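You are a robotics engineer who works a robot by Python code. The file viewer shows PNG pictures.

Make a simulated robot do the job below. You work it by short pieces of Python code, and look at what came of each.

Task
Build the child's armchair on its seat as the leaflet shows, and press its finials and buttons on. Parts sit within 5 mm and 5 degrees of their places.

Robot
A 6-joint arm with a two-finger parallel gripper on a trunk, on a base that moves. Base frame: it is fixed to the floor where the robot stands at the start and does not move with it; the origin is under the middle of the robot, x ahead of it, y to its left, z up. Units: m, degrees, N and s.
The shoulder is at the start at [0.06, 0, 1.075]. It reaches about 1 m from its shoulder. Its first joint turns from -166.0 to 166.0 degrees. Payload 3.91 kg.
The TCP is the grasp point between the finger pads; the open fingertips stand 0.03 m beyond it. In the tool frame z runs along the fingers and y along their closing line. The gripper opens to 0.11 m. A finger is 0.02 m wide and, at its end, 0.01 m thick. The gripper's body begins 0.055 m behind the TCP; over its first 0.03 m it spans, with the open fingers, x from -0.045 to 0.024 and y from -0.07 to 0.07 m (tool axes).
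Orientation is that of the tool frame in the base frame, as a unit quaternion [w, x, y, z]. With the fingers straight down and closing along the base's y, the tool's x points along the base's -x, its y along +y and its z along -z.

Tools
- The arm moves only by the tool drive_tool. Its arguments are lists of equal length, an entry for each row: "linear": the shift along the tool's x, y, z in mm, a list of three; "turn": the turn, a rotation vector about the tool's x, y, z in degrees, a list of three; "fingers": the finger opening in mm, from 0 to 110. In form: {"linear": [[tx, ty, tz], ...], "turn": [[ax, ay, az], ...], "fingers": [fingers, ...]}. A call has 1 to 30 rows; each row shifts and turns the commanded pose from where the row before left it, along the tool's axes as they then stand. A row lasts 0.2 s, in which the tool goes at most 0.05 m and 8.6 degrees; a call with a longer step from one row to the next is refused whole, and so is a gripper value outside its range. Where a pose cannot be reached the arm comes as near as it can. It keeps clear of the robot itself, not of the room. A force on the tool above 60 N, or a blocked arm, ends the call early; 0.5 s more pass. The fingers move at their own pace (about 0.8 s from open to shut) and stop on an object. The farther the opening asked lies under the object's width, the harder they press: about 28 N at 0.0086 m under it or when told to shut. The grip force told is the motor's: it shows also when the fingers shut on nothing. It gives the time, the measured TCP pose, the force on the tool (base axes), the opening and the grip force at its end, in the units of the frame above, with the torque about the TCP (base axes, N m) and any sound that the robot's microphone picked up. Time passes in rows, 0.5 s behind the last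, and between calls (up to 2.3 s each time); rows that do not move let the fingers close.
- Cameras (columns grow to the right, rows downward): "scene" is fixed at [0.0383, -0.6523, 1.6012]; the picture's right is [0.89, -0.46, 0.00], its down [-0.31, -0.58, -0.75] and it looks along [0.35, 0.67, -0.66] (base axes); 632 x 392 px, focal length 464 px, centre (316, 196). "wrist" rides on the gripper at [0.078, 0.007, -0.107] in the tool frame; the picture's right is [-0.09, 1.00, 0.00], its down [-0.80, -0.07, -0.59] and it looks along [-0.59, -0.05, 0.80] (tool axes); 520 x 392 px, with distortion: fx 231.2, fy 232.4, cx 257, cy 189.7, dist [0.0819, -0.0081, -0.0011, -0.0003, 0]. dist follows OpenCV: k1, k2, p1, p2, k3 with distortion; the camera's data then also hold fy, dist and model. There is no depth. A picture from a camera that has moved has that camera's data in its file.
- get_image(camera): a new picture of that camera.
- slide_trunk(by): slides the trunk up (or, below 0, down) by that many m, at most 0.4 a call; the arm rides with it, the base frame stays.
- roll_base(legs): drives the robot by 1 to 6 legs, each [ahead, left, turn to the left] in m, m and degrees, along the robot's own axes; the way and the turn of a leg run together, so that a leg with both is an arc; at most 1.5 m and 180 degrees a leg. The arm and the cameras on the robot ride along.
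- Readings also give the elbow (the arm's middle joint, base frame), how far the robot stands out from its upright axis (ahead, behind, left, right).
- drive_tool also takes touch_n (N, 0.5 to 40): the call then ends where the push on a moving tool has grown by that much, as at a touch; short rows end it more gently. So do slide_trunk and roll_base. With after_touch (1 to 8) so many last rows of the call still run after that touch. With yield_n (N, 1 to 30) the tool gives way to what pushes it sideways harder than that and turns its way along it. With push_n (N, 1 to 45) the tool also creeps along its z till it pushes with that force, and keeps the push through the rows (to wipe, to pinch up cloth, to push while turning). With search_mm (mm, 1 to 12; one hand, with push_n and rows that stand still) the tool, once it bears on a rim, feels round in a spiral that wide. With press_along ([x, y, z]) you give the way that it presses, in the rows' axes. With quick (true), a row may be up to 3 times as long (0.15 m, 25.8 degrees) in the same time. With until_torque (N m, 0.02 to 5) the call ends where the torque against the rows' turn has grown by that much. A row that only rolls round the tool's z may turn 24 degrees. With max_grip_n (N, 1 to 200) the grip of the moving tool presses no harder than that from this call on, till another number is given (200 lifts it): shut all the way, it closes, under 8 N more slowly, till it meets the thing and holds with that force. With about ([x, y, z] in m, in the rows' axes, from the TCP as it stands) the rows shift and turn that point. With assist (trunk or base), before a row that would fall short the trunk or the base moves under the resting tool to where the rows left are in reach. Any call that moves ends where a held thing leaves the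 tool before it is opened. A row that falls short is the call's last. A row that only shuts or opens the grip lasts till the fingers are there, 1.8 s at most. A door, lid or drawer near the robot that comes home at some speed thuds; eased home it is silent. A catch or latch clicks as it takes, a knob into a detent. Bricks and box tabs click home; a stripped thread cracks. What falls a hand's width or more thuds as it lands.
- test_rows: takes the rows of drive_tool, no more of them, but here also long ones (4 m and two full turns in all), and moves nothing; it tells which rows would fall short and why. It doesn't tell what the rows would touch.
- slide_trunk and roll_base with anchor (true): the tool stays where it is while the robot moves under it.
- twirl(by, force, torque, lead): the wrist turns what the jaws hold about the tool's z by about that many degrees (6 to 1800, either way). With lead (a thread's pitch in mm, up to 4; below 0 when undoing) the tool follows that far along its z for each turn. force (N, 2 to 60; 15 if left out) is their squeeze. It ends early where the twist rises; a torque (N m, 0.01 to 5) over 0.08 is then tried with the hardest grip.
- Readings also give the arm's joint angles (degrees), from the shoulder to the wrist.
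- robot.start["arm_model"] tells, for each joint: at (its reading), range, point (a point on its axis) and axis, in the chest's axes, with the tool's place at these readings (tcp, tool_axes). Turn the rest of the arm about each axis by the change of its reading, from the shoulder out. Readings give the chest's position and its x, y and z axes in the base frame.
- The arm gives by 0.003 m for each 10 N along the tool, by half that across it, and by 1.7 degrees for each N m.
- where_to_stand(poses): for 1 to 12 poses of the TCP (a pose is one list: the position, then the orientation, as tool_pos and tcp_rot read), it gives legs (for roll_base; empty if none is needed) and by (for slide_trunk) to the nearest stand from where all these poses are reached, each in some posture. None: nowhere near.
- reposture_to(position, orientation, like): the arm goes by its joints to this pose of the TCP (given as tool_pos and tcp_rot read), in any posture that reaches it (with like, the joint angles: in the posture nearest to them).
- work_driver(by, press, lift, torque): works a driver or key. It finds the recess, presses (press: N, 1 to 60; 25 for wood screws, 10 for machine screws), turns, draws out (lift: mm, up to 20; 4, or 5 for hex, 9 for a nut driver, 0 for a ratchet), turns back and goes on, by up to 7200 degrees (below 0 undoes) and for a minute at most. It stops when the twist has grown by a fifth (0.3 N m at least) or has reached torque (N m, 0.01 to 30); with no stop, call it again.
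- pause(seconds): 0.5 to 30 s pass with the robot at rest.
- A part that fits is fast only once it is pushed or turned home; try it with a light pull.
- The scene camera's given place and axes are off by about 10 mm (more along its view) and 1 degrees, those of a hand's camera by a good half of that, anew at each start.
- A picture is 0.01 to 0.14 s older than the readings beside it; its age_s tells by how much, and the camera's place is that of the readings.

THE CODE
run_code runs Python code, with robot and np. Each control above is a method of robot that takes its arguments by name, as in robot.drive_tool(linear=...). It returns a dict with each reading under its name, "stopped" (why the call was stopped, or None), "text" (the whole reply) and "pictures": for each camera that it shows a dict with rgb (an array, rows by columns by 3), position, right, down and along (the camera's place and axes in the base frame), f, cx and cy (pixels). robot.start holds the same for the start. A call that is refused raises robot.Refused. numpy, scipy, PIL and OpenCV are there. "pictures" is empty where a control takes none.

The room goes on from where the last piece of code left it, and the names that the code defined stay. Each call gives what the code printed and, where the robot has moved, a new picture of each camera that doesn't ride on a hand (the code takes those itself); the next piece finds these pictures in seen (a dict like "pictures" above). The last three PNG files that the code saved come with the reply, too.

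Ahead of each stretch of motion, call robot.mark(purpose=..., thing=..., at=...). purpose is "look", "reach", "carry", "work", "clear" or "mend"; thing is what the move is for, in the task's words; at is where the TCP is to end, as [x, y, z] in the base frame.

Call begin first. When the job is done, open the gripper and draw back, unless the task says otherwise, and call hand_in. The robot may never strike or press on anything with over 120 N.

Request:
begin()

```text
The code runs in /workdir/runs/start0.
clock: 0.0
tool_pos: [0.0626, 0.4486, 1.2159]
tcp_rot: [0.0, 0.0, 1.0, -0.001]
ft_force: [-0.8, -0.8, -0.5]
wrist_torque: [-0.02, -0.01, 0.01]
width: 0.11
finger_force: 0.1
joint angles: [-97.9, 18.4, 0.0, 76.2, 0.0, 85.4, 98.0]
elbow: [0.0458, 0.085, 1.4973]
trunk travel left (down, up): [-0.49, 0.05]
robot x, y, heading: [-0.0028, 0.0001, 0.3]
stands out: [0.28, 0.28, 0.519, 0.28]
chest position: [-0.0008, 0.002, 1.0755]
chest axes: [[1.0, 0.0, 0.0006], [0.0, 1.0, -0.0013], [-0.0006, 0.0013, 1.0]]
at 0 s; pictures: scene
```

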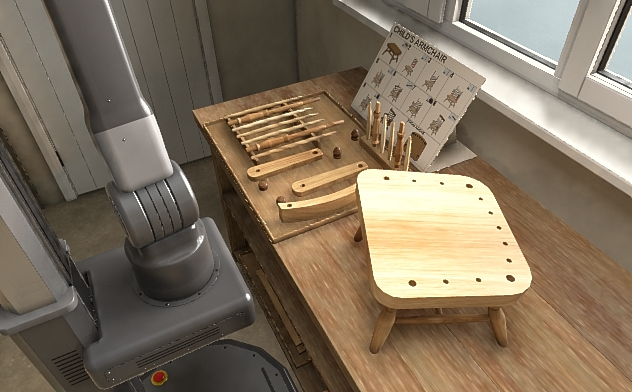

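```python
import numpy as np, cv2
from PIL import Image
print({k:v for k,v in robot.start.items() if k!='pictures'})
r=robot.get_image(camera='scene')
print(r.keys(), r['text'])
p=r['pictures']['scene']; print({k:v for k,v in p.items() if k!='rgb'})
im=Image.fromarray(p['rgb'])
im.crop((340,10,500,180)).resize((1120,1190),Image.LANCZOS).save('a.png')
im.crop((190,70,430,250)).resize((1440,1080),Image.LANCZOS).save('b.png')
w=robot.get_image(camera='wrist')['pictures']['wrist']; print({k:v for k,v in w.items() if k!='rgb'})
Image.fromarray(w['rgb']).resize((1040,784),Image.LANCZOS).save('c.png')
```

```text
{'stopped': None, 'text': 'clock: 0.0\ntool_pos: [0.0626, 0.4486, 1.2159]\ntcp_rot: [0.0, 0.0, 1.0, -0.001]\nft_force: [-0.8, -0.8, -0.5]\nwrist_torque: [-0.02, -0.01, 0.01]\nwidth: 0.11\nfinger_force: 0.1\njoint angles: [-97.9, 18.4, 0.0, 76.2, 0.0, 85.4, 98.0]\nelbow: [0.0458, 0.085, 1.4973]\ntrunk travel left (down, up): [-0.49, 0.05]\nrobot x, y, heading: [-0.0028, 0.0001, 0.3]\nstands out: [0.28, 0.28, 0.519, 0.28]\nchest position: [-0.0008, 0.002, 1.0755]\nchest axes: [[1.0, 0.0, 0.0006], [0.0, 1.0, -0.0013], [-0.0006, 0.0013, 1.0]]', 'clock': 0.0, 'tool_pos': [0.0626, 0.4486, 1.2159], 'tcp_rot': [0.0, 0.0, 1.0, -0.001], 'ft_force': [-0.8, -0.8, -0.5], 'wrist_torque': [-0.02, -0.01, 0.01], 'width': 0.11, 'finger_force': 0.1, 'joint angles': [-97.9, 18.4, 0.0, 76.2, 0.0, 85.4, 98.0], 'elbow': [0.0458, 0.085, 1.4973], 'trunk travel left (down, up)': [-0.49, 0.05], 'robot x, y, heading': [-0.0028, 0.0001, 0.3], 'stands out': [0.28, 0.28, 0.519, 0.28], 'chest position': [-0.0008, 0.002, 1.0755], 'chest axes': [[1.0, 0.0, 0.0006], [0.0, 1.0, -0.0013], [-0.0006, 0.0013, 1.0]], 'arm_model': {'at': [-97.94, 18.36, 0.0, 76.24, -0.01, 85.39, 97.95], 'range': [[-164.0, 164.0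], [-84.0, 118.0], [0.0, 0.0], [2.0, 152.0], [-164.0, 164.0], [-115.0, 115.0], [-172.0, 172.0]], 'point': [[0.0605, -0.0011, -0.1799], [0.0606, -0.0014, 0.0001], [0.0551, 0.0387, 0.1226], [0.0488, 0.0852, 0.4241], [0.0334, 0.1951, 0.3651], [0.0642, 0.4458, 0.3458], [0.0642, 0.4459, 0.2758]], 'axis': [[-0.0006, 0.0013, -1.0], [-0.9904, -0.1381, 0.0004], [0.0, 0.0, 0.0], [-0.9904, -0.1381, 0.0004], [-0.1377, 0.9873, -0.0788], [-0.9904, -0.1381, 0.0003], [-0.0005, 0.0015, -1.0]], 'slides': [False, False, False, False, False, False, False], 'tcp': [0.0641, 0.4461, 0.1408], 'tool_axes': [[-1.0, 0.0003, 0.0005], [0.0003, 1.0, 0.0015], [-0.0005, 0.0015, -1.0]]}}
dict_keys(['stopped', 'text', 'taken', 'pictures']) taken
{'position': array([ 0.0383, -0.6523,  1.6012]), 'right': array([ 0.8858, -0.464 ,  0.    ]), 'down': array([-0.3054, -0.583 , -0.7529]), 'along': array([ 0.3494,  0.6669, -0.6582]), 'f': 464.0, 'cx': 316.0, 'cy': 196.0, 'age_s': 0.099}
{'position': array([-0.0152,  0.457 ,  1.3222]), 'right': array([ 8.790e-02,  9.961e-01, -2.000e-04]), 'down': array([ 0.8005, -0.0705,  0.595 ]), 'along': array([ 0.5927, -0.0524, -0.8037]), 'f': 231.2, 'cx': 257.0, 'cy': 189.7, 'fy': 232.4, 'dist': array([ 0.0819, -0.0081, -0.0011, -0.0003,  0.    ]), 'model': 'radial', 'age_s': 0.047}
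at 0 s; pictures: a.png, b.png, c.png
```

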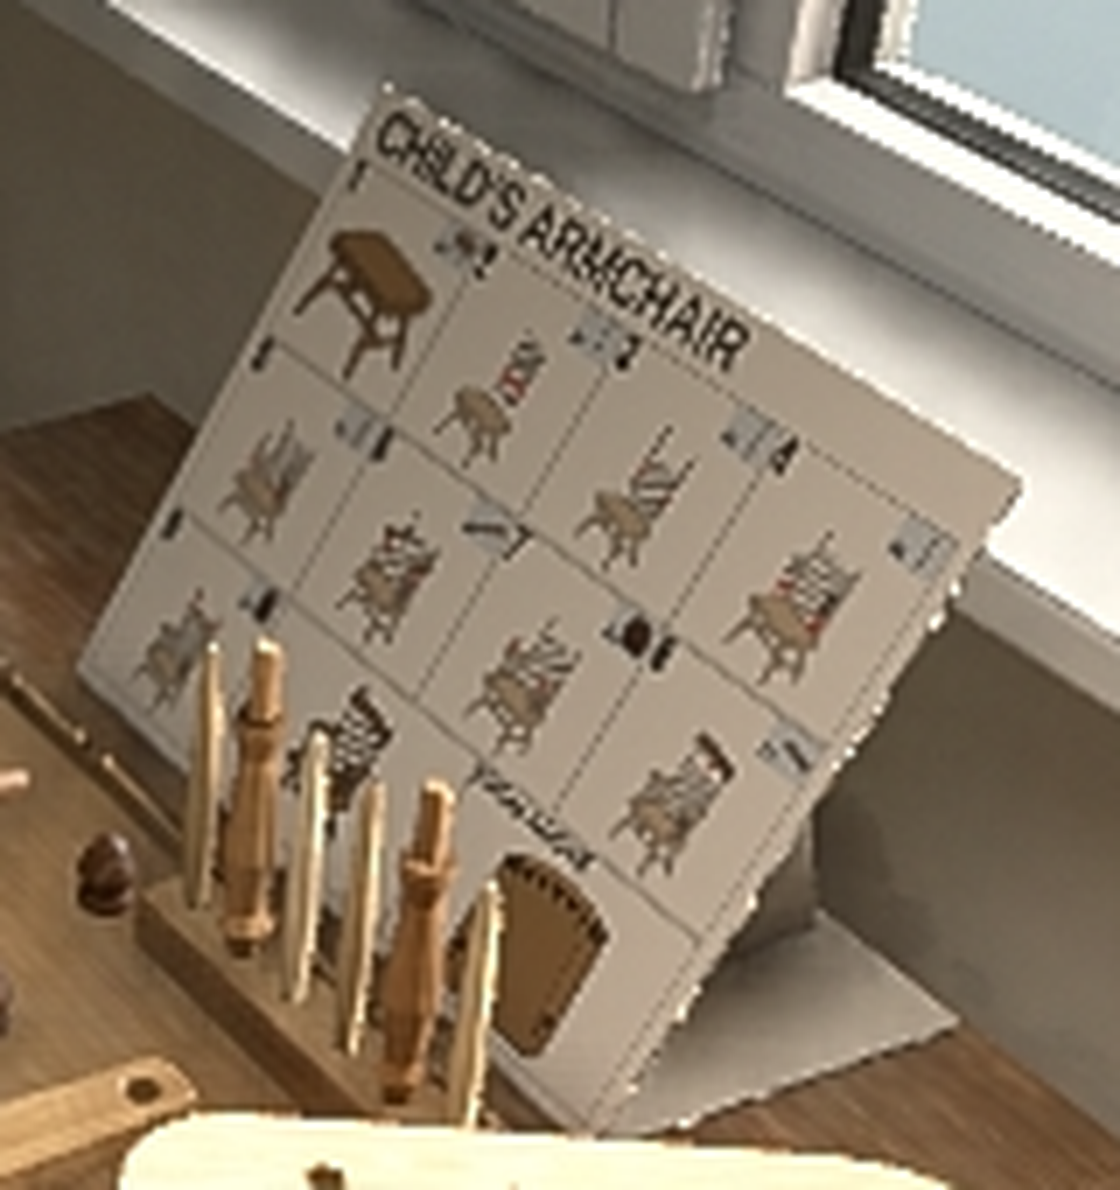

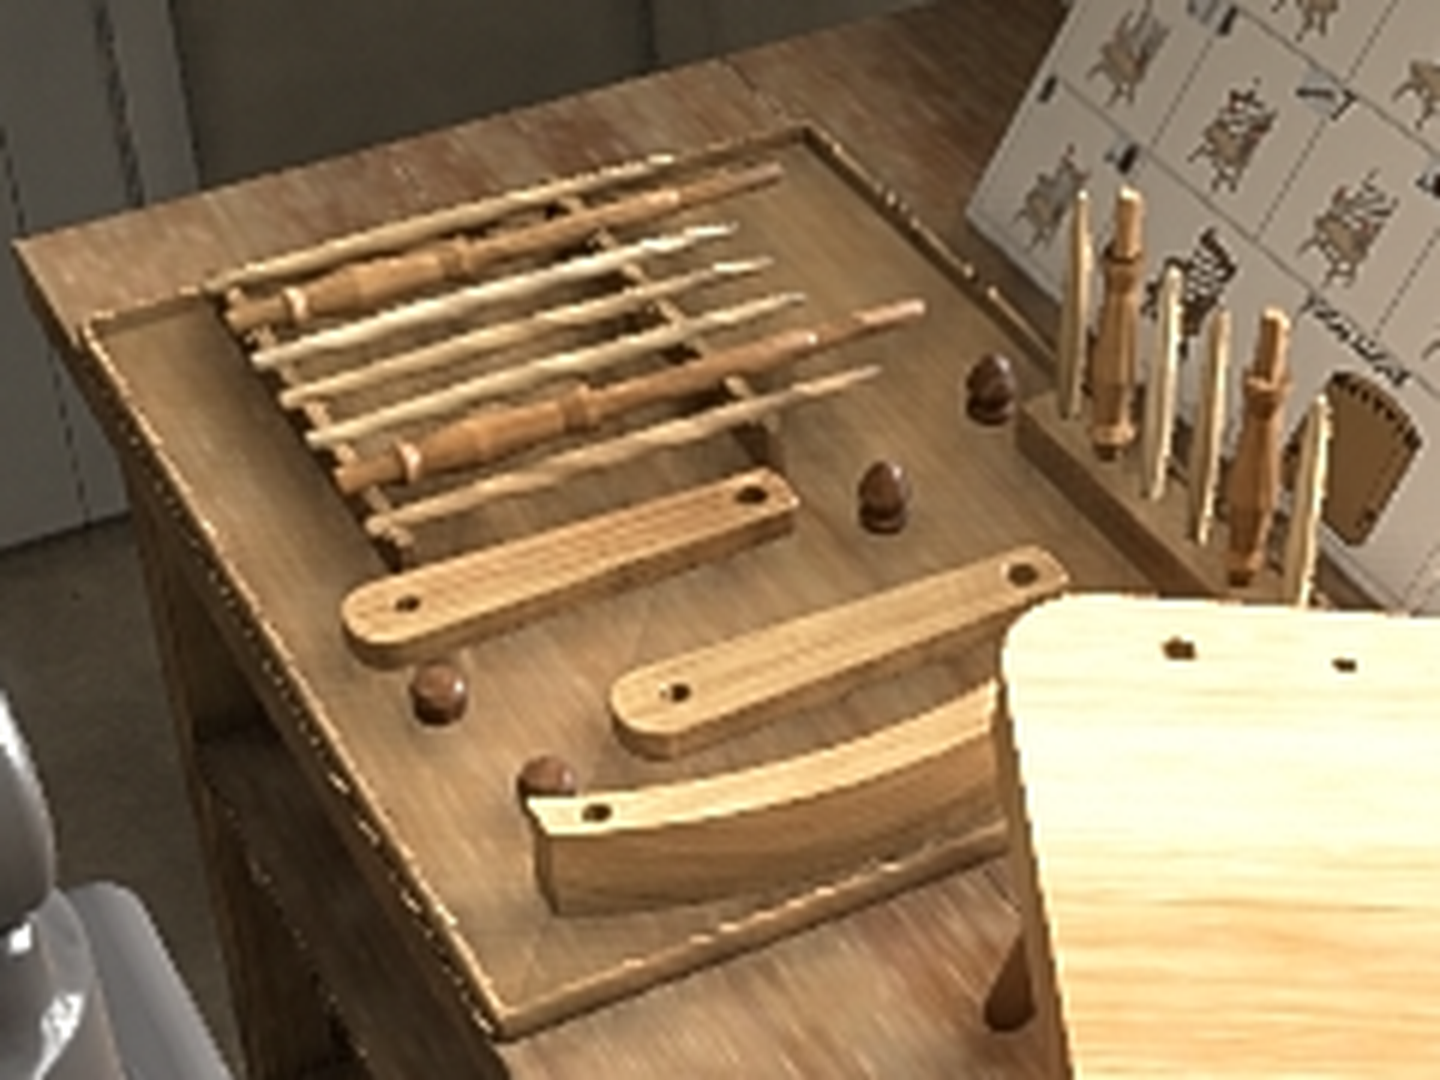

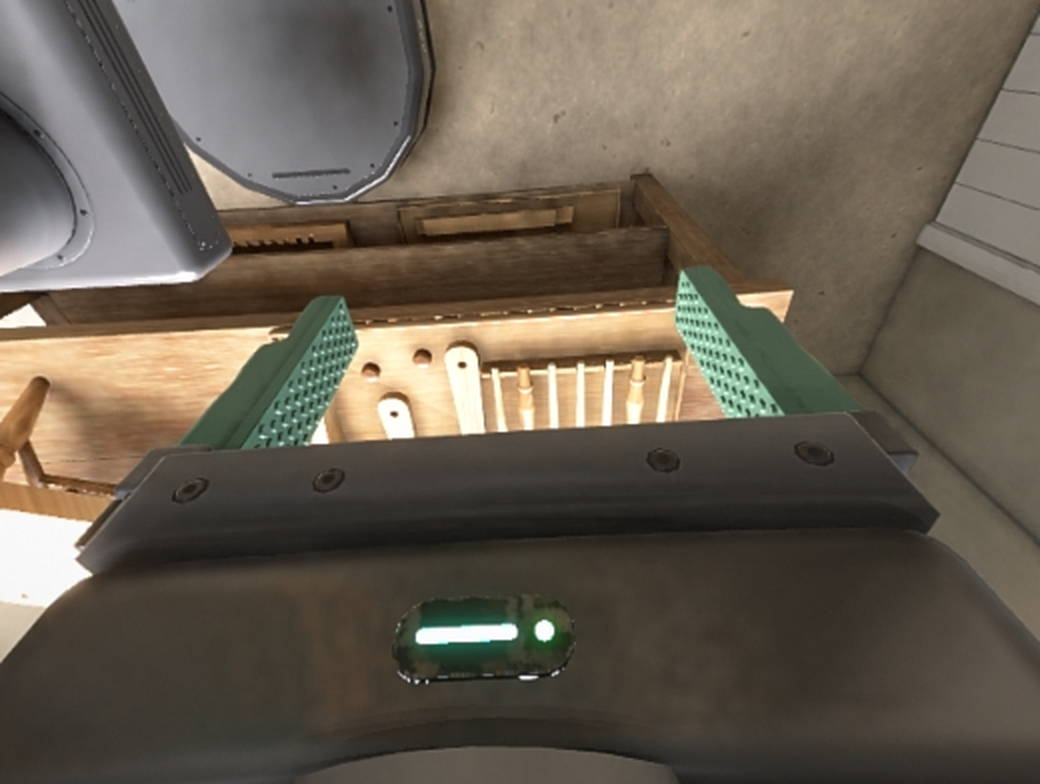

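```python
from scipy.spatial.transform import Rotation as Rot
S0=p; W0=w
def ray(c,u,v):
    if 'dist' in c:
        K=np.array([[c['f'],0,c['cx']],[0,c['fy'],c['cy']],[0,0,1]])
        x,y=cv2.undistortPoints(np.array([[[u,v]]],float),K,np.array(c['dist'],float))[0,0]
    else: x=(u-c['cx'])/c['f']; y=(v-c['cy'])/c['f']
    d=np.array(c['along'])+x*np.array(c['right'])+y*np.array(c['down'])
    return np.array(c['position'],float), d/np.linalg.norm(d)
def proj(c,P):
    P=np.atleast_2d(np.array(P,float))-c['position']
    X=np.stack([P@c['right'],P@c['down'],P@c['along']],1)
    x=X[:,0]/X[:,2]; y=X[:,1]/X[:,2]
    if 'dist' in c:
        k1,k2,p1,p2,k3=c['dist']; r2=x*x+y*y; g=1+k1*r2+k2*r2**2+k3*r2**3
        x,y=x*g+2*p1*x*y+p2*(r2+2*x*x), y*g+p1*(r2+2*y*y)+2*p2*x*y
    return np.stack([c['f']*x+c['cx'],c.get('fy',c['f'])*y+c['cy']],1)
def onz(c,u,v,z):
    o,d=ray(c,u,v); return o+d*(z-o[2])/d[2]
def tri(obs):
    A=np.zeros((3,3));b=np.zeros(3);L=[]
    for c,u,v in obs:
        o,d=ray(c,u,v);M=np.eye(3)-np.outer(d,d);A+=M;b+=M@o;L.append((o,M))
    P=np.linalg.solve(A,b); return P,[round(np.linalg.norm(M@(P-o))*1000,1) for o,M in L]
np.set_printoptions(precision=4,suppress=True,linewidth=150)
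for a,b in [((440,693),(421,357)),((548,778),(371,371)),((407,603),(462,365)),((678,692),(394,414)),((18,243),(793,291))]:
    print(tri([(S0,a[0]/6+190-.5,a[1]/6+70-.5),(W0,b[0]/2-.5,b[1]/2-.5)]))
im.crop((340,150,550,370)).resize((1260,1320),Image.LANCZOS).save('a.png')
```

```text
(array([0.3553, 0.2908, 0.7698]), [np.float64(13.6), np.float64(13.6)])
(array([0.3742, 0.2129, 0.7698]), [np.float64(14.4), np.float64(14.4)])
(array([0.3653, 0.3494, 0.7796]), [np.float64(11.8), np.float64(11.8)])
(array([0.4495, 0.2298, 0.7787]), [np.float64(12.9), np.float64(12.9)])
(array([0.3038, 0.7979, 0.7567]), [np.float64(11.7), np.float64(11.7)])
at 0 s; pictures: a.png
```

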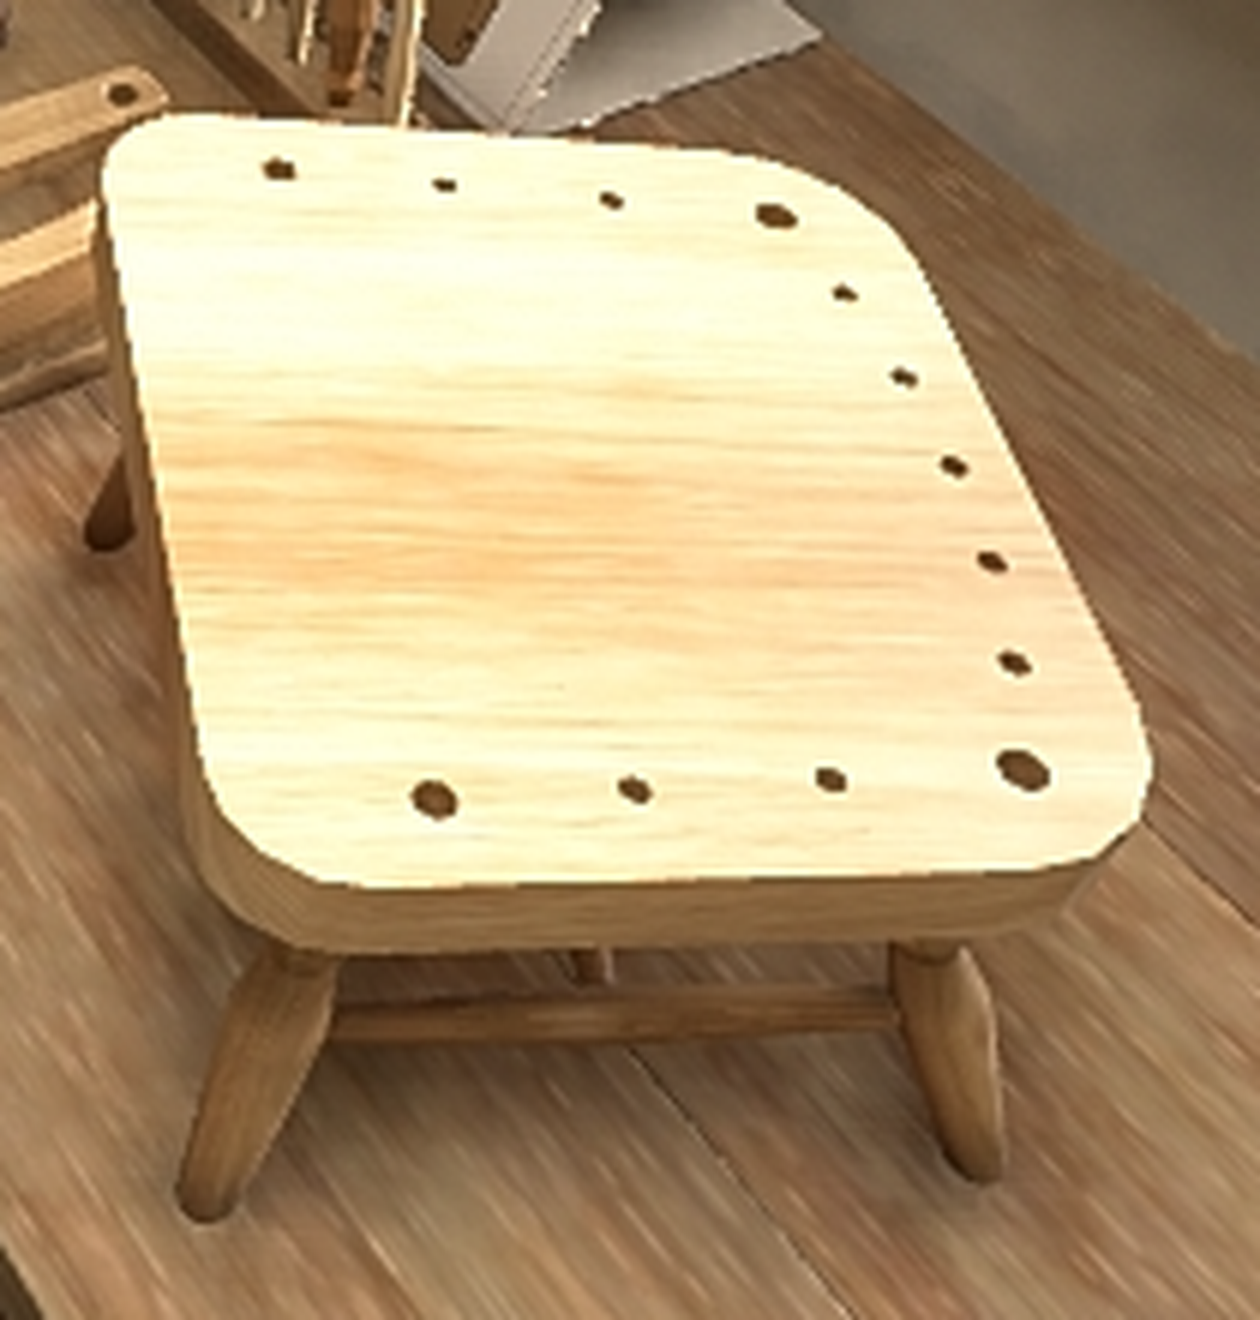

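```python
def A(u,v): return (u/7+340-.5,v/7+10-.5)
def B(u,v): return (u/6+190-.5,v/6+70-.5)
def C(u,v): return (u/6+340-.5,v/6+150-.5)
for n,q in [('leafBL',A(75,672)),('leafBR',A(600,1135)),('base',A(958,1022)),('base2',A(820,910))]: print(n,onz(S0,*q,0.75))
for z in (0.95,1.0,1.05):
    print(z,onz(S0,*A(388,90),z),onz(S0,*A(1022,482),z))
for n,q in [('legFR',C(205,1210)),('legBR',C(978,1170)),('legFL',C(105,540))]: print(n,onz(S0,*q,0.75))
holes_px=[(279,169),(444,185),(611,200),(775,215),(844,293),(904,377),(954,466),(991,562),(1014,663),(1023,770),(831,779),(634,790),(435,799)]
for z in (0.92,0.95):
    print(z); print(np.array([onz(S0,*C(*h),z) for h in holes_px]))
for n,q in [('trayFL',B(85,322)),('trayBL',B(805,125)),('trayFR',B(505,1035)),('sp1a',B(215,285)),('sp1b',B(680,157)),('post a',B(228,315)),('post b',B(780,172)),('sp5a',B(370,528)),('sp5b',B(880,372)),('fin1',B(990,410)),('fin2',B(885,520)),('rack',B(1072,415)),('rack',B(1110,455)),('rack',B(1155,497)),('rack',B(1200,540)),('rack',B(1240,580))]: print(n,onz(S0,*q,0.78))
```

```text
leafBL [0.8278 0.5902 0.75  ]
leafBR [0.8279 0.1571 0.75  ]
base [1.0184 0.1485 0.75  ]
base2 [1.0226 0.2451 0.75  ]
0.95 [1.1011 0.7422 0.95  ] [1.084  0.2468 0.95  ]
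1.0 [1.0195 0.6352 1.    ] [1.0037 0.1778 1.    ]
1.05 [0.9379 0.5281 1.05  ] [0.9234 0.1087 1.05  ]
legFR [ 0.3726 -0.2648  0.75  ]
legBR [ 0.6136 -0.3742  0.75  ]
legFL [0.5044 0.0149 0.75  ]
0.92
[[ 0.575   0.0197  0.92  ]
 [ 0.6259 -0.0181  0.92  ]
 [ 0.6772 -0.0553  0.92  ]
 [ 0.7269 -0.0915  0.92  ]
 [ 0.7188 -0.138   0.92  ]
 [ 0.706  -0.1825  0.92  ]
 [ 0.6892 -0.2244  0.92  ]
 [ 0.6674 -0.2639  0.92  ]
 [ 0.6415 -0.3001  0.92  ]
 [ 0.6118 -0.3336  0.92  ]
 [ 0.5567 -0.3087  0.92  ]
 [ 0.5001 -0.2839  0.92  ]
 [ 0.4439 -0.2583  0.92  ]]
0.95
[[ 0.5513 -0.0099  0.95  ]
 [ 0.6    -0.0461  0.95  ]
 [ 0.6491 -0.0816  0.95  ]
 [ 0.6966 -0.1162  0.95  ]
 [ 0.6888 -0.1606  0.95  ]
 [ 0.6766 -0.2032  0.95  ]
 [ 0.6606 -0.2432  0.95  ]
 [ 0.6397 -0.281   0.95  ]
 [ 0.6149 -0.3156  0.95  ]
 [ 0.5865 -0.3476  0.95  ]
 [ 0.5339 -0.3238  0.95  ]
 [ 0.4798 -0.3001  0.95  ]
 [ 0.426  -0.2757  0.95  ]]
trayFL [0.3164 0.6718 0.78  ]
trayBL [0.7698 0.6839 0.78  ]
trayFR [0.3053 0.0777 0.78  ]
sp1a [0.392  0.6753 0.78  ]
sp1b [0.6853 0.684  0.78  ]
post a [0.388  0.6424 0.78  ]
post b [0.7296 0.6406 0.78  ]
sp5a [0.3843 0.4231 0.78  ]
sp5b [0.6767 0.4274 0.78  ]
fin1 [0.71   0.3694 0.78  ]
fin2 [0.6134 0.3105 0.78  ]
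rack [0.7455 0.3456 0.78  ]
rack [0.7432 0.3059 0.78  ]
rack [0.7432 0.2646 0.78  ]
rack [0.7426 0.2241 0.78  ]
rack [0.7414 0.1883 0.78  ]
at 0 s; pictures: none, as the robot has not moved
```

```python
from scipy.spatial.transform import Slerp
from scipy.optimize import least_squares
AM=robot.start['arm_model']
ST={'r':robot.start}
def q2R(q): return Rot.from_quat([q[1],q[2],q[3],q[0]]).as_matrix()
def R2q(R):
    q=Rot.from_matrix(R).as_quat(); return [float(q[3]),float(q[0]),float(q[1]),float(q[2])]
def pose(r=None):
    r=r or ST['r']; return np.array(r['tool_pos'],float), q2R(r['tcp_rot'])
def Rz(a): return Rot.from_euler('z',a,degrees=True).as_matrix()
def Ry(a): return Rot.from_euler('y',a,degrees=True).as_matrix()
def Rx(a): return Rot.from_euler('x',a,degrees=True).as_matrix()
RD=np.diag([-1.,1,-1])
def ori(yaw,pitch,roll=0):
    # pitch: fingers swung from straight down toward heading yaw; roll about tool z
    return Rz(yaw)@Ry(-pitch)@RD@Rz(roll)
def fk(q,r=None,allp=False):
    r=r or ST['r']
    R=np.eye(3);t=np.zeros(3);pts=[]
    for i in range(7):
        a=np.array(AM['axis'][i]);pt=np.array(AM['point'][i]);pts.append(R@pt+t)
        if i==2: continue
        Ri=Rot.from_rotvec(a/np.linalg.norm(a)*np.radians(q[i]-AM['at'][i])).as_matrix()
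        t=R@(pt-Ri@pt)+t;R=R@Ri
    Rc=np.array(r['chest axes']).T;pc=np.array(r['chest position'])
    P=Rc@(R@np.array(AM['tcp'])+t)+pc;RR=Rc@R@np.array(AM['tool_axes']).T
    if allp: return P,RR,[Rc@x+pc for x in pts]
    return P,RR
IDX=[0,1,3,4,5,6]
def ik(P,R,q0=None,dchest=(0,0,0)):
    q0=np.array(q0 if q0 is not None else ST['r']['joint angles'],float)
    lo=np.array([AM['range'][i][0] for i in IDX]);hi=np.array([AM['range'][i][1] for i in IDX])
    def f(x):
        q=np.zeros(7);q[IDX]=x;p,r=fk(q)
        return np.r_[(p+dchest-P)*1000,Rot.from_matrix(r.T@R).as_rotvec()*200]
    s=least_squares(f,np.clip(q0[IDX],lo+1e-3,hi-1e-3),bounds=(lo,hi),max_nfev=60)
    q=np.zeros(7);q[IDX]=s.x;return q,np.linalg.norm(s.fun)
def path(way,start=None,vmax=0.04,wmax=7.0,blend=0.04,ease=True):
    # way: list of (P,R,fingers); gives evenly timed poses with rounded corners
    P0,R0=start or pose(); f0=ST.get('f',110)
    Ps=[P0]+[np.array(w[0],float) for w in way];Rs=[R0]+[w[1] for w in way];Fs=[f0]+[w[2] for w in way]
    T=[0]
    for i in range(1,len(Ps)):
        T.append(T[-1]+max(np.linalg.norm(Ps[i]-Ps[i-1])/vmax,np.degrees(Rot.from_matrix(Rs[i-1].T@Rs[i]).magnitude())/wmax,1e-3))
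    T=np.array(T);sl=Slerp(T,Rot.from_matrix(np.array(Rs)));Ps=np.array(Ps)
    def at(t):
        b=min(blend/vmax,t,T[-1]-t);ts=np.clip(t+np.linspace(-b,b,9),0,T[-1])
        return np.array([np.interp(ts,T,Ps[:,k]).mean() for k in range(3)]), sl(ts).mean().as_matrix(), float(np.interp(t,T,Fs))
    if ease and T[-1]>1.5:
        n=int(np.ceil(T[-1]+1));wgt=np.ones(n);wgt[0]=.5;wgt[-1]=.5
    else:
        n=max(1,int(np.ceil(T[-1]-1e-6)));wgt=np.ones(n)
    ts=np.cumsum(wgt)/wgt.sum()*T[-1]
    return [at(min(t,T[-1])) for t in ts]
def rows(ps,start=None):
    P,R=start or pose();L=[];Tn=[];F=[]
    for p_,r_,f_ in ps:
        L.append([float(x) for x in R.T@(p_-P)*1000]);Tn.append([float(x) for x in np.degrees(Rot.from_matrix(R.T@r_).as_rotvec())]);F.append(float(np.clip(f_,0,110)));P,R=p_,r_
    return dict(linear=L,turn=Tn,fingers=F)
def brief(r):
    P,R=pose(r)
    print('t',r['clock'],'P',P,'z',R[:,2].round(3),'y',R[:,1].round(3),'F',r['ft_force'],'T',r['wrist_torque'],'w',r['width'],r['finger_force'],'q',r['joint angles'],'STOP' if r['stopped'] else '',r['stopped'] or '')
    known=('clock','tool_pos','tcp_rot','ft_force','wrist_torque','width','finger_force','joint angles','elbow','trunk travel','robot x','stands out','chest')
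    for l in r['text'].split('\n'):
        if not l.startswith(known): print('   >',l)
LOG=[]
def drive(rw,quiet=False,**k):
    r=robot.drive_tool(**rw,**k);ST['r']=r;ST['f']=rw['fingers'][-1];LOG.append(r['text'])
    if not quiet: brief(r)
    return r
def check(ps,q0=None,show=True,dchest=(0,0,0)):
    q=q0;out=[]
    for p_,r_,f_ in ps:
        q,e=ik(p_,r_,q,dchest);out.append(np.r_[q[IDX],e])
    out=np.array(out)
    if show: print(out.round(0))
    return out
def go(way,vmax=0.04,wmax=7.0,blend=0.04,fing=None,**k):
    ps=path(way,vmax=vmax,wmax=wmax,blend=blend)
    if fing is not None: ps=[(a,b,fing) for a,b,c in ps]
    rw=rows(ps);n=len(ps)
    for i in range(0,n,30):
        r=drive({kk:v[i:i+30] for kk,v in rw.items()},**k)
        if r['stopped']: break
    P,R=pose();print('   err mm',((P-way[-1][0])*1000).round(1),'deg',np.degrees(Rot.from_matrix(R@way[-1][1].T).as_rotvec()).round(2))
    return r
PICS={}
def snap(name,cam='wrist',n=1):
    cs=[robot.get_image(camera=cam)['pictures'][cam] for _ in range(n)]
    c=dict(cs[-1]);c['rgb']=np.mean([x['rgb'] for x in cs],0).round().astype(np.uint8)
    for k in('position','right','down','along'): c[k]=np.array(c[k],float)
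    c['tool']=pose();PICS[name]=c;return c
def show(c,fn,box=None,s=2,pts=None,rot=False):
    im=Image.fromarray(c['rgb']);box=box or (0,0,im.width,im.height)
    im=im.crop(box).resize((int((box[2]-box[0])*s),int((box[3]-box[1])*s)),Image.BICUBIC)
    if pts is not None:
        a=np.array(im)
        for u,v in proj(c,pts):
            if abs(u)<5000 and abs(v)<5000: cv2.drawMarker(a,(int(round((u+.5-box[0])*s-.5)),int(round((v+.5-box[1])*s-.5))),(0,0,255),cv2.MARKER_CROSS,9,1)
        im=Image.fromarray(a)
    if rot: im=im.rotate(180)
    im.save(fn)
print(fk(robot.start['joint angles']))
Rl=ori(0,38);Pl=np.array([0.75,0.37,1.03])
print('cam',Pl+Rl@[0.078,0.007,-0.107])
ps=path([(Pl,Rl,110)]);check(ps)
print(robot.test_rows(**rows(ps))['text'])
cam=dict(W0);cam['position']=Pl+Rl@[0.078,0.007,-0.107]
R0=pose()[1]
for k in('right','down','along'): cam[k]=Rl@R0.T@W0[k]
print(proj(cam,[[.828,.59,.75],[.828,.157,.75],[.97,.59,1.03],[.97,.157,1.03]]))
for u,v in [(1080,190),(1125,190),(1275,310)]:
    o,d=ray(S0,*B(u,v));print(o+d*(0.743-o[0])/d[0])
```

```text
(array([0.0635, 0.4485, 1.2157]), array([[-1.    ,  0.0019, -0.    ],
       [ 0.0019,  1.    ,  0.    ],
       [ 0.    ,  0.    , -1.    ]]))
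cam [0.6227 0.377  1.0663]
[[-96.  18.  77.  -1.  85.  96.   0.]
 [-92.  19.  79.  -3.  83.  93.   0.]
 [-88.  19.  81.  -5.  80.  89.   0.]
 [-84.  20.  82.  -8.  78.  86.   0.]
 [-80.  21.  83. -10.  75.  82.   0.]
 [-76.  22.  83. -12.  72.  79.   0.]
 [-72.  24.  84. -14.  69.  77.   0.]
 [-68.  26.  83. -16.  66.  74.   0.]
 [-65.  28.  83. -18.  63.  72.   0.]
 [-61.  31.  82. -20.  60.  70.   0.]
 [-58.  33.  80. -22.  57.  68.   0.]
 [-54.  36.  78. -25.  54.  67.   0.]
 [-51.  39.  76. -27.  51.  66.   0.]
 [-49.  42.  73. -28.  49.  64.   0.]
 [-46.  46.  70. -30.  47.  63.   0.]
 [-43.  49.  66. -32.  45.  62.   0.]
 [-41.  53.  61. -33.  43.  61.   0.]
 [-39.  57.  56. -34.  42.  60.   0.]
 [-38.  59.  53. -35.  42.  59.   0.]]
every row is in reach
[[453.7514 -62.1586]
 [ 65.861  -12.4344]
 [425.5993 219.8177]
 [124.8178 238.5596]]
[0.743  0.3521 0.9097]
[0.743  0.3149 0.9284]
[0.743  0.1927 0.9291]
at 0 s; pictures: scene
```

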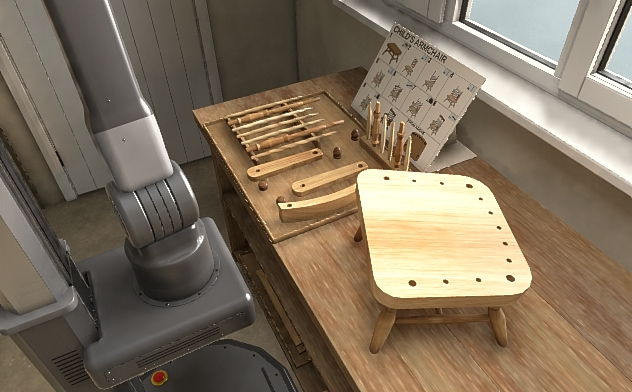

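```python
robot.mark(purpose='look',thing='leaflet',at=[0.76,0.37,1.03])
r=go([(np.array([0.44,0.41,1.09]),ori(0,5),110)])
c=snap('tray1',n=4);show(c,'a.png',(0,0,520,240),3,rot=True)
```

```text
t 3.2 P [0.4405 0.4112 1.0915] z [ 0.084  0.002 -0.996] y [-0.002  1.     0.002] F [0.4, 0.7, 0.7] T [0.01, -0.03, 0.03] w 0.11 0.1 q [-55.2, 36.3, 0.0, 72.0, -4.3, 68.8, 56.5]  
   > joints allow a turn about the tool's z of: [110.0, -230.0]
   err mm [0.5 1.2 1.5] deg [0.11 0.19 0.12]
at 3 s; pictures: scene, a.png
```

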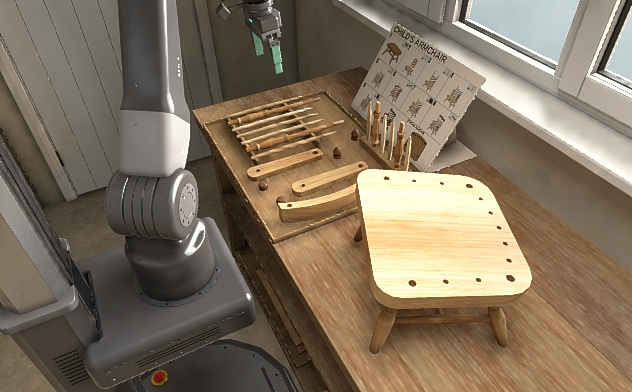

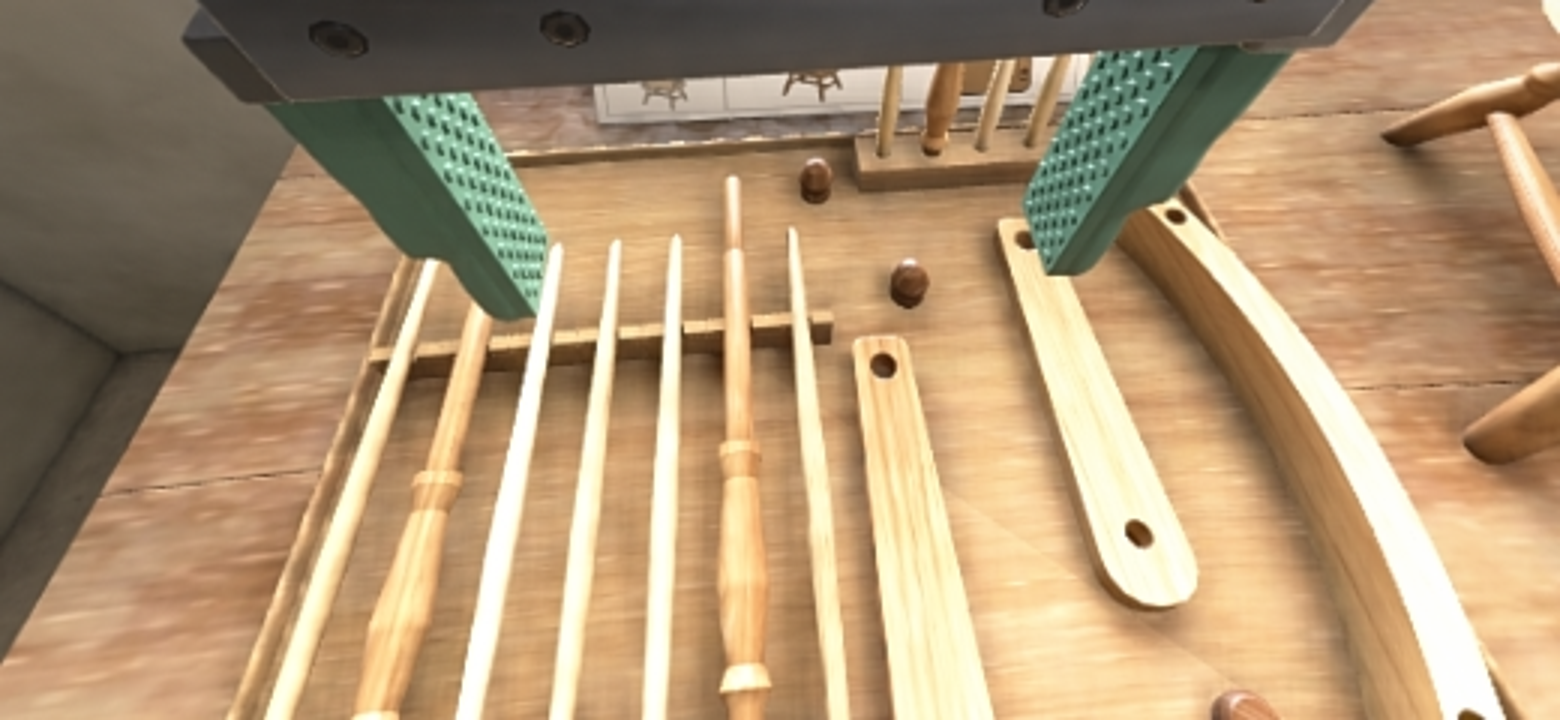

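```python
r=go([(np.array([0.785,0.37,1.015]),ori(0,40),110)])
c=snap('leaf1',n=8);show(c,'a.png',(0,0,520,240),3,rot=True)
```

```text
t 5.8 P [0.7849 0.3683 1.0134] z [ 0.641  0.001 -0.767] y [-0.002  1.    -0.001] F [0.3, -0.7, 0.9] T [0.0, 0.02, -0.02] w 0.11 0.0 q [-36.1, 63.4, 0.0, 47.6, -35.8, 40.5, 57.8]  
   > joints allow a turn about the tool's z of: [110.0, -230.0]
   err mm [-0.1 -1.7 -1.6] deg [-0.04  0.12  0.11]
at 6 s; pictures: scene, a.png
```

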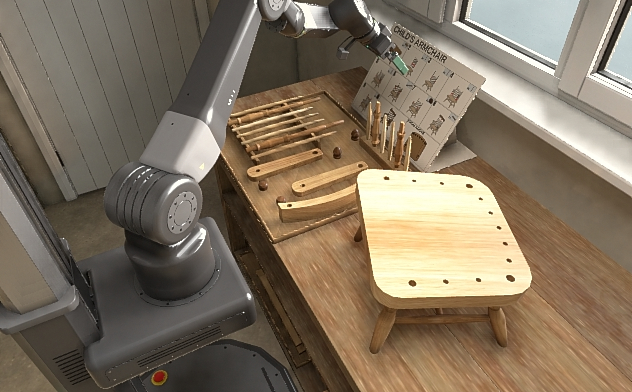

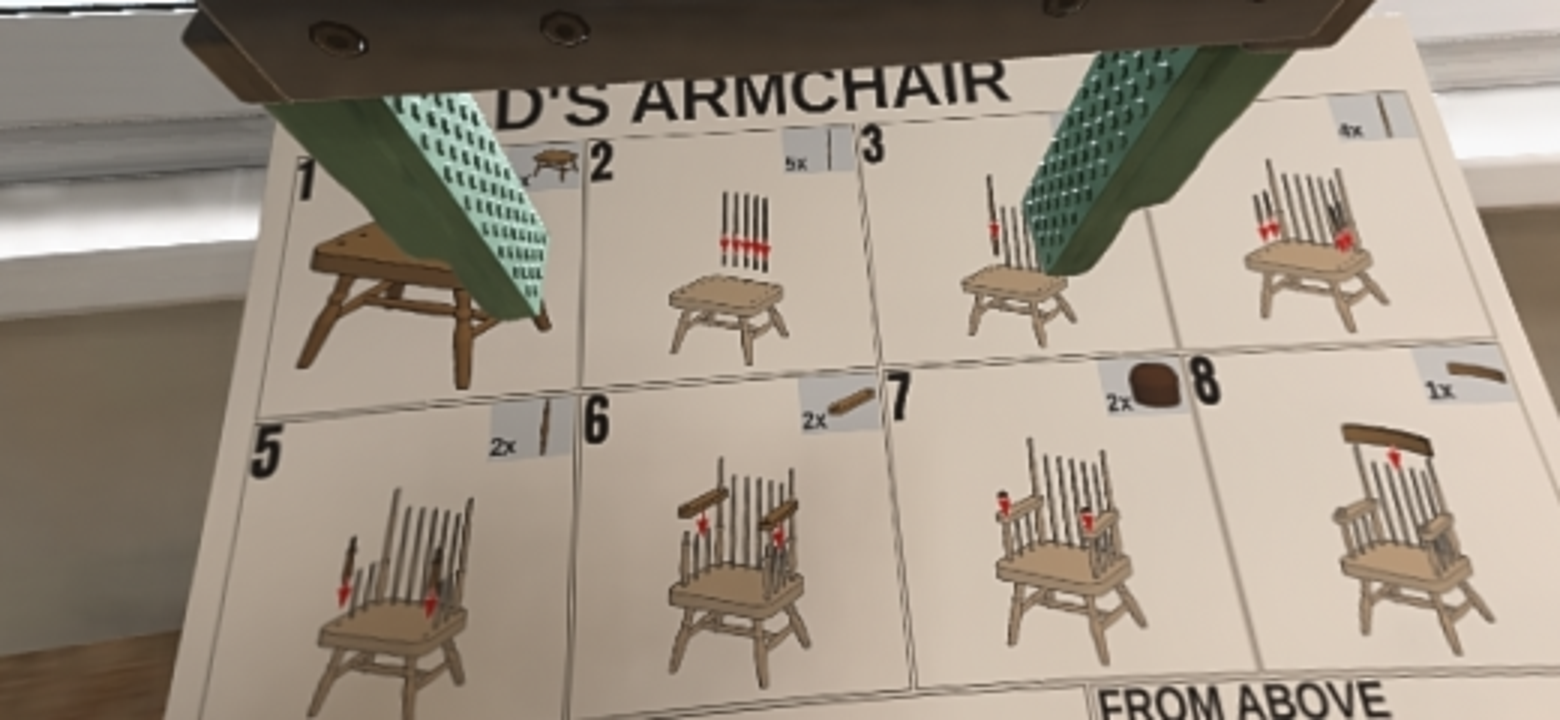

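```python
def rect(c,O,U,V,w,h,res):
    us=np.arange(int(w/res))*res;vs=np.arange(int(h/res))*res
    g=np.array(O)+us[None,:,None]*np.array(U)+vs[:,None,None]*np.array(V)
    m=proj(c,g.reshape(-1,3)).reshape(len(vs),len(us),2).astype(np.float32)
    return cv2.remap(c['rgb'],m[...,0],m[...,1],cv2.INTER_CUBIC)
V=np.array([-0.45,0,-0.89])
a=rect(c,[0.97,0.60,1.03],[0,-1,0],V,0.45,0.32,0.00028);Image.fromarray(a).save('a.png')
```

```text
at 6 s; pictures: a.png
```

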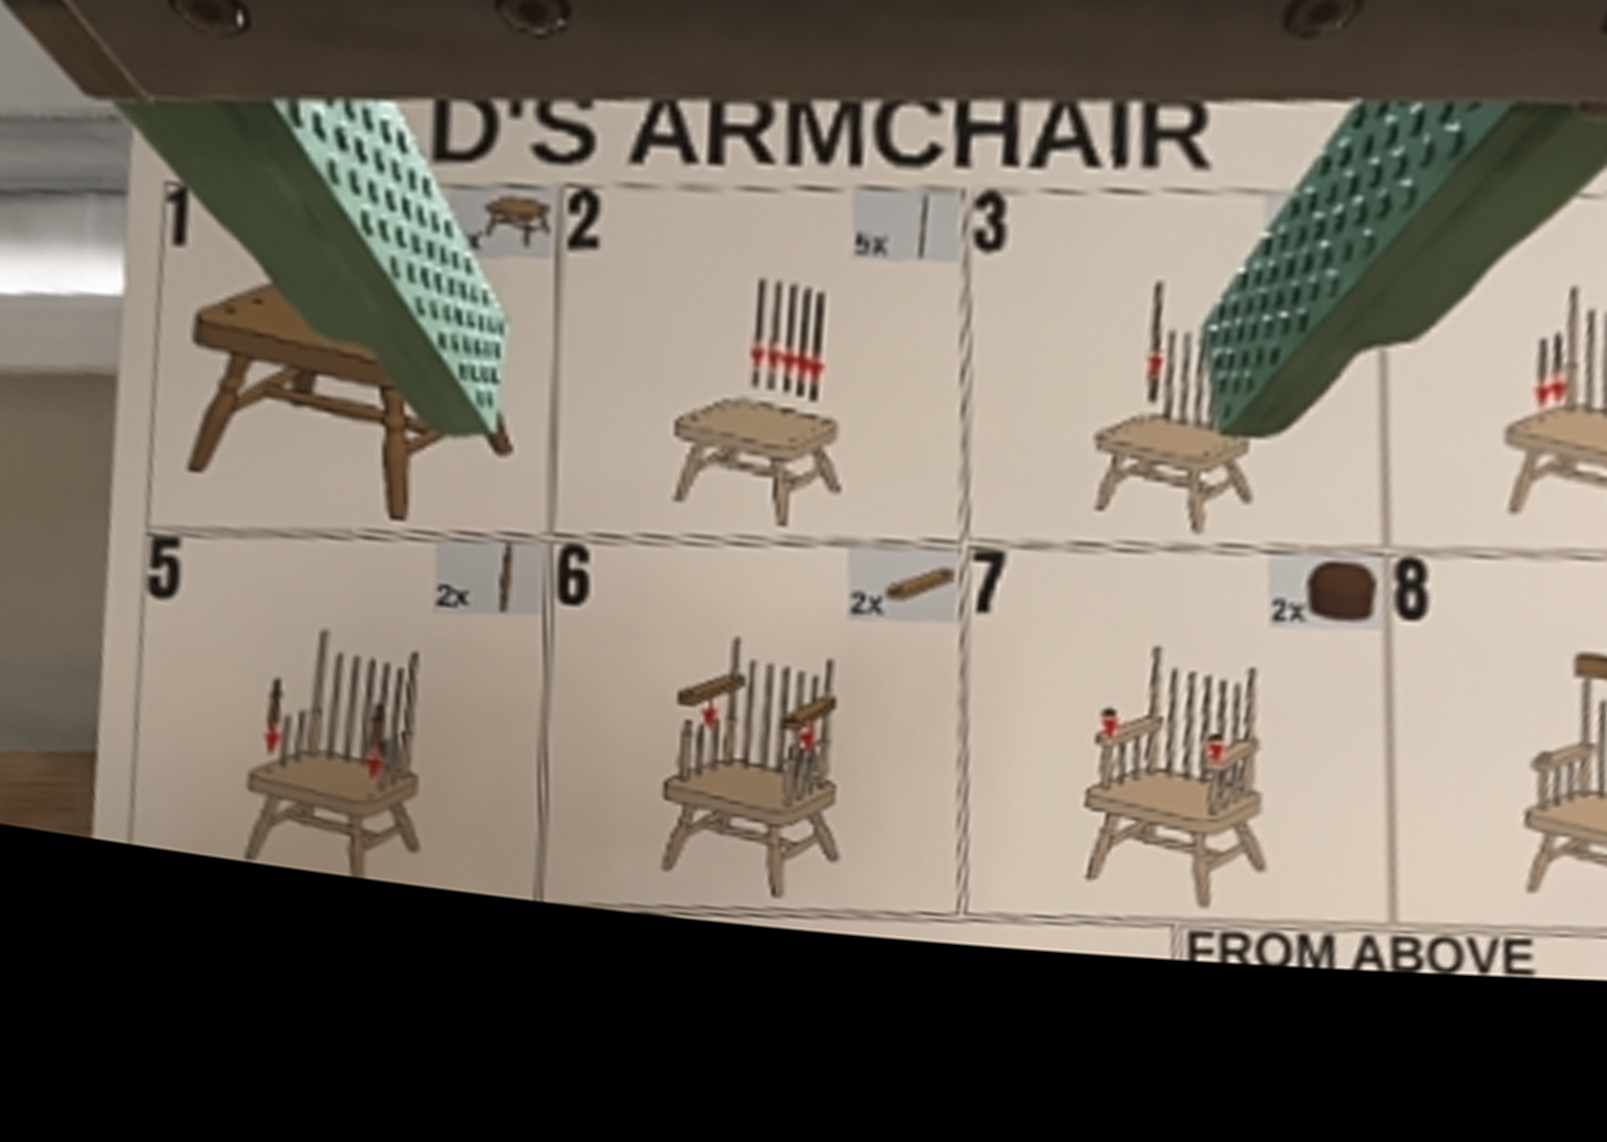

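```python
robot.mark(purpose='look',thing='leaflet',at=[0.73,0.36,1.01])
r=go([(np.array([0.73,0.36,1.01]),ori(0,13),110)])
c=snap('leaf2',n=8);show(c,'a.png',(0,0,520,240),3,rot=True)
a=rect(c,[0.90,0.60,0.92],[0,-1,0],V,0.48,0.22,0.0003);Image.fromarray(a).save('b.png')
```

```text
t 7.2 P [0.7321 0.3607 1.0091] z [ 0.227  0.002 -0.974] y [0.004 1.    0.002] F [0.3, 0.1, 0.8] T [0.01, -0.04, 0.02] w 0.11 0.0 q [-35.1, 64.3, 0.0, 34.4, -8.0, 70.5, 37.2]  
   > joints allow a turn about the tool's z of: [130.0, -210.0]
   err mm [ 2.1  0.7 -0.9] deg [ 0.14 -0.1  -0.21]
at 7 s; pictures: scene, a.png, b.png
```

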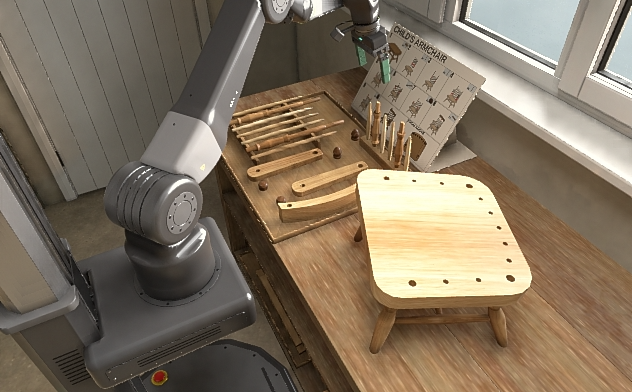

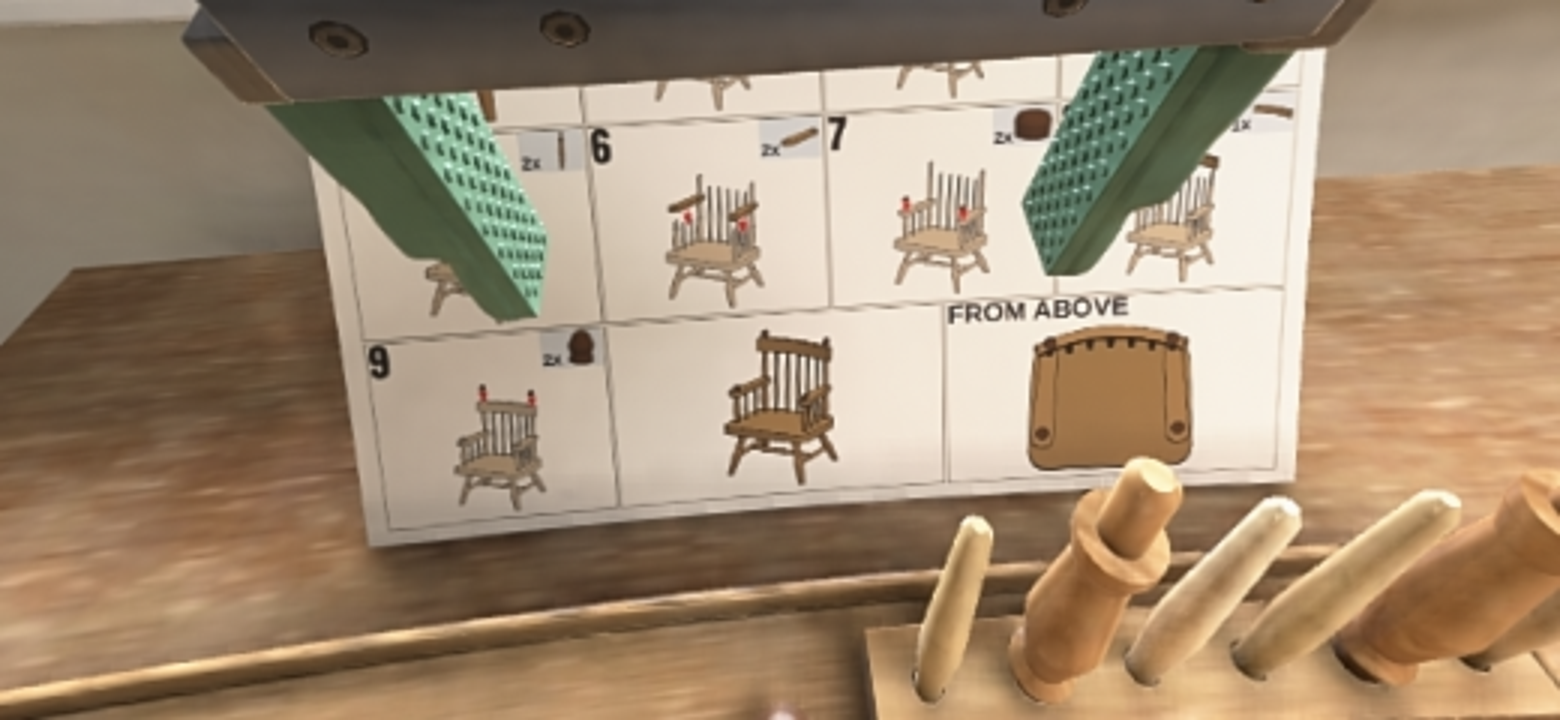

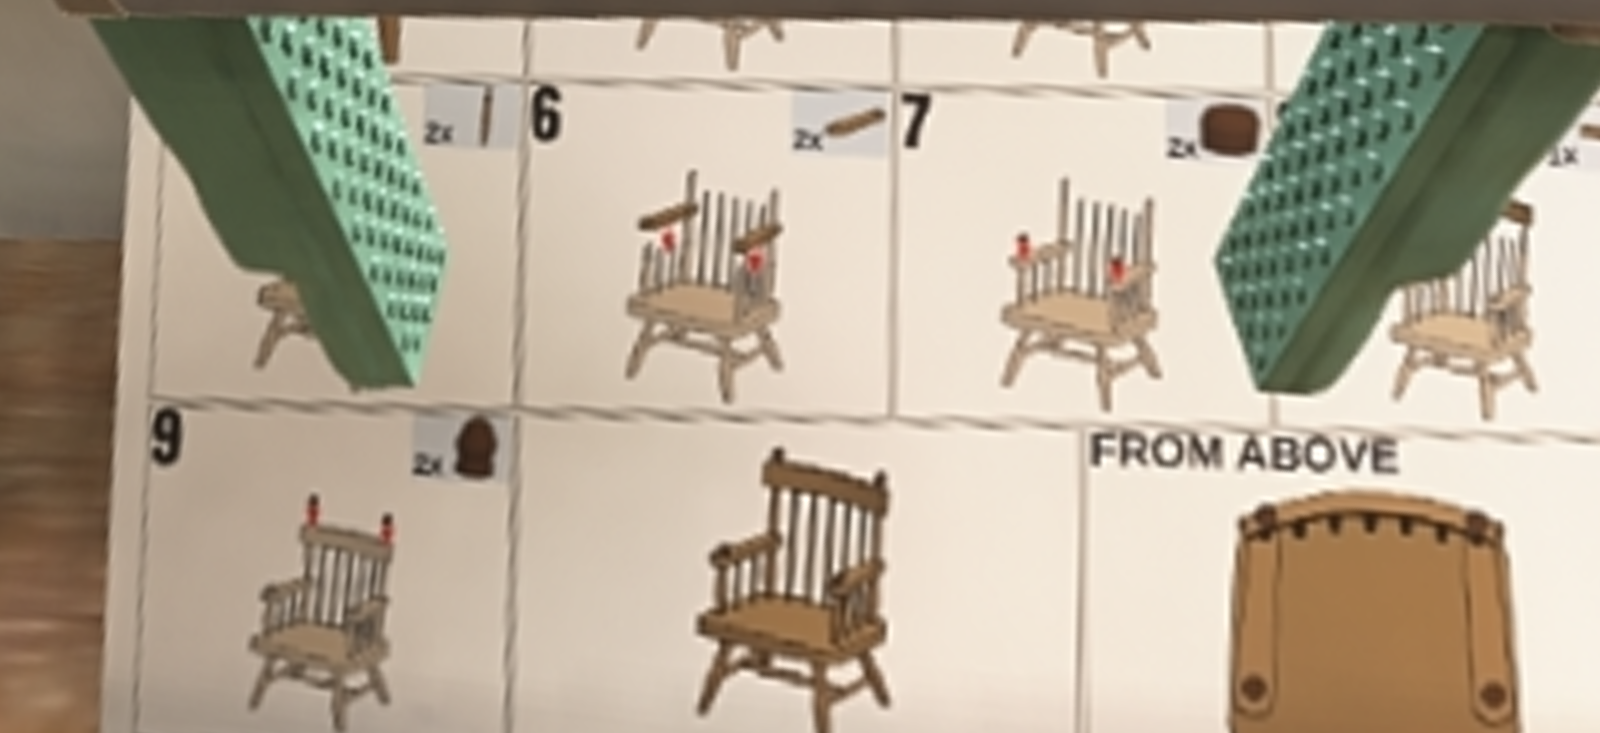

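```python
a=rect(c,np.array([0.90,0.60,0.92])+V*0.12+np.array([0,-0.32,0]),[0,-1,0],V,0.18,0.16,0.00016);Image.fromarray(a).save('a.png')
a=rect(c,np.array([0.90,0.60,0.92])+V*0.12+np.array([0,-0.16,0]),[0,-1,0],V,0.16,0.16,0.00016);Image.fromarray(a).save('b.png')
```

```text
at 7 s; pictures: a.png, b.png
```

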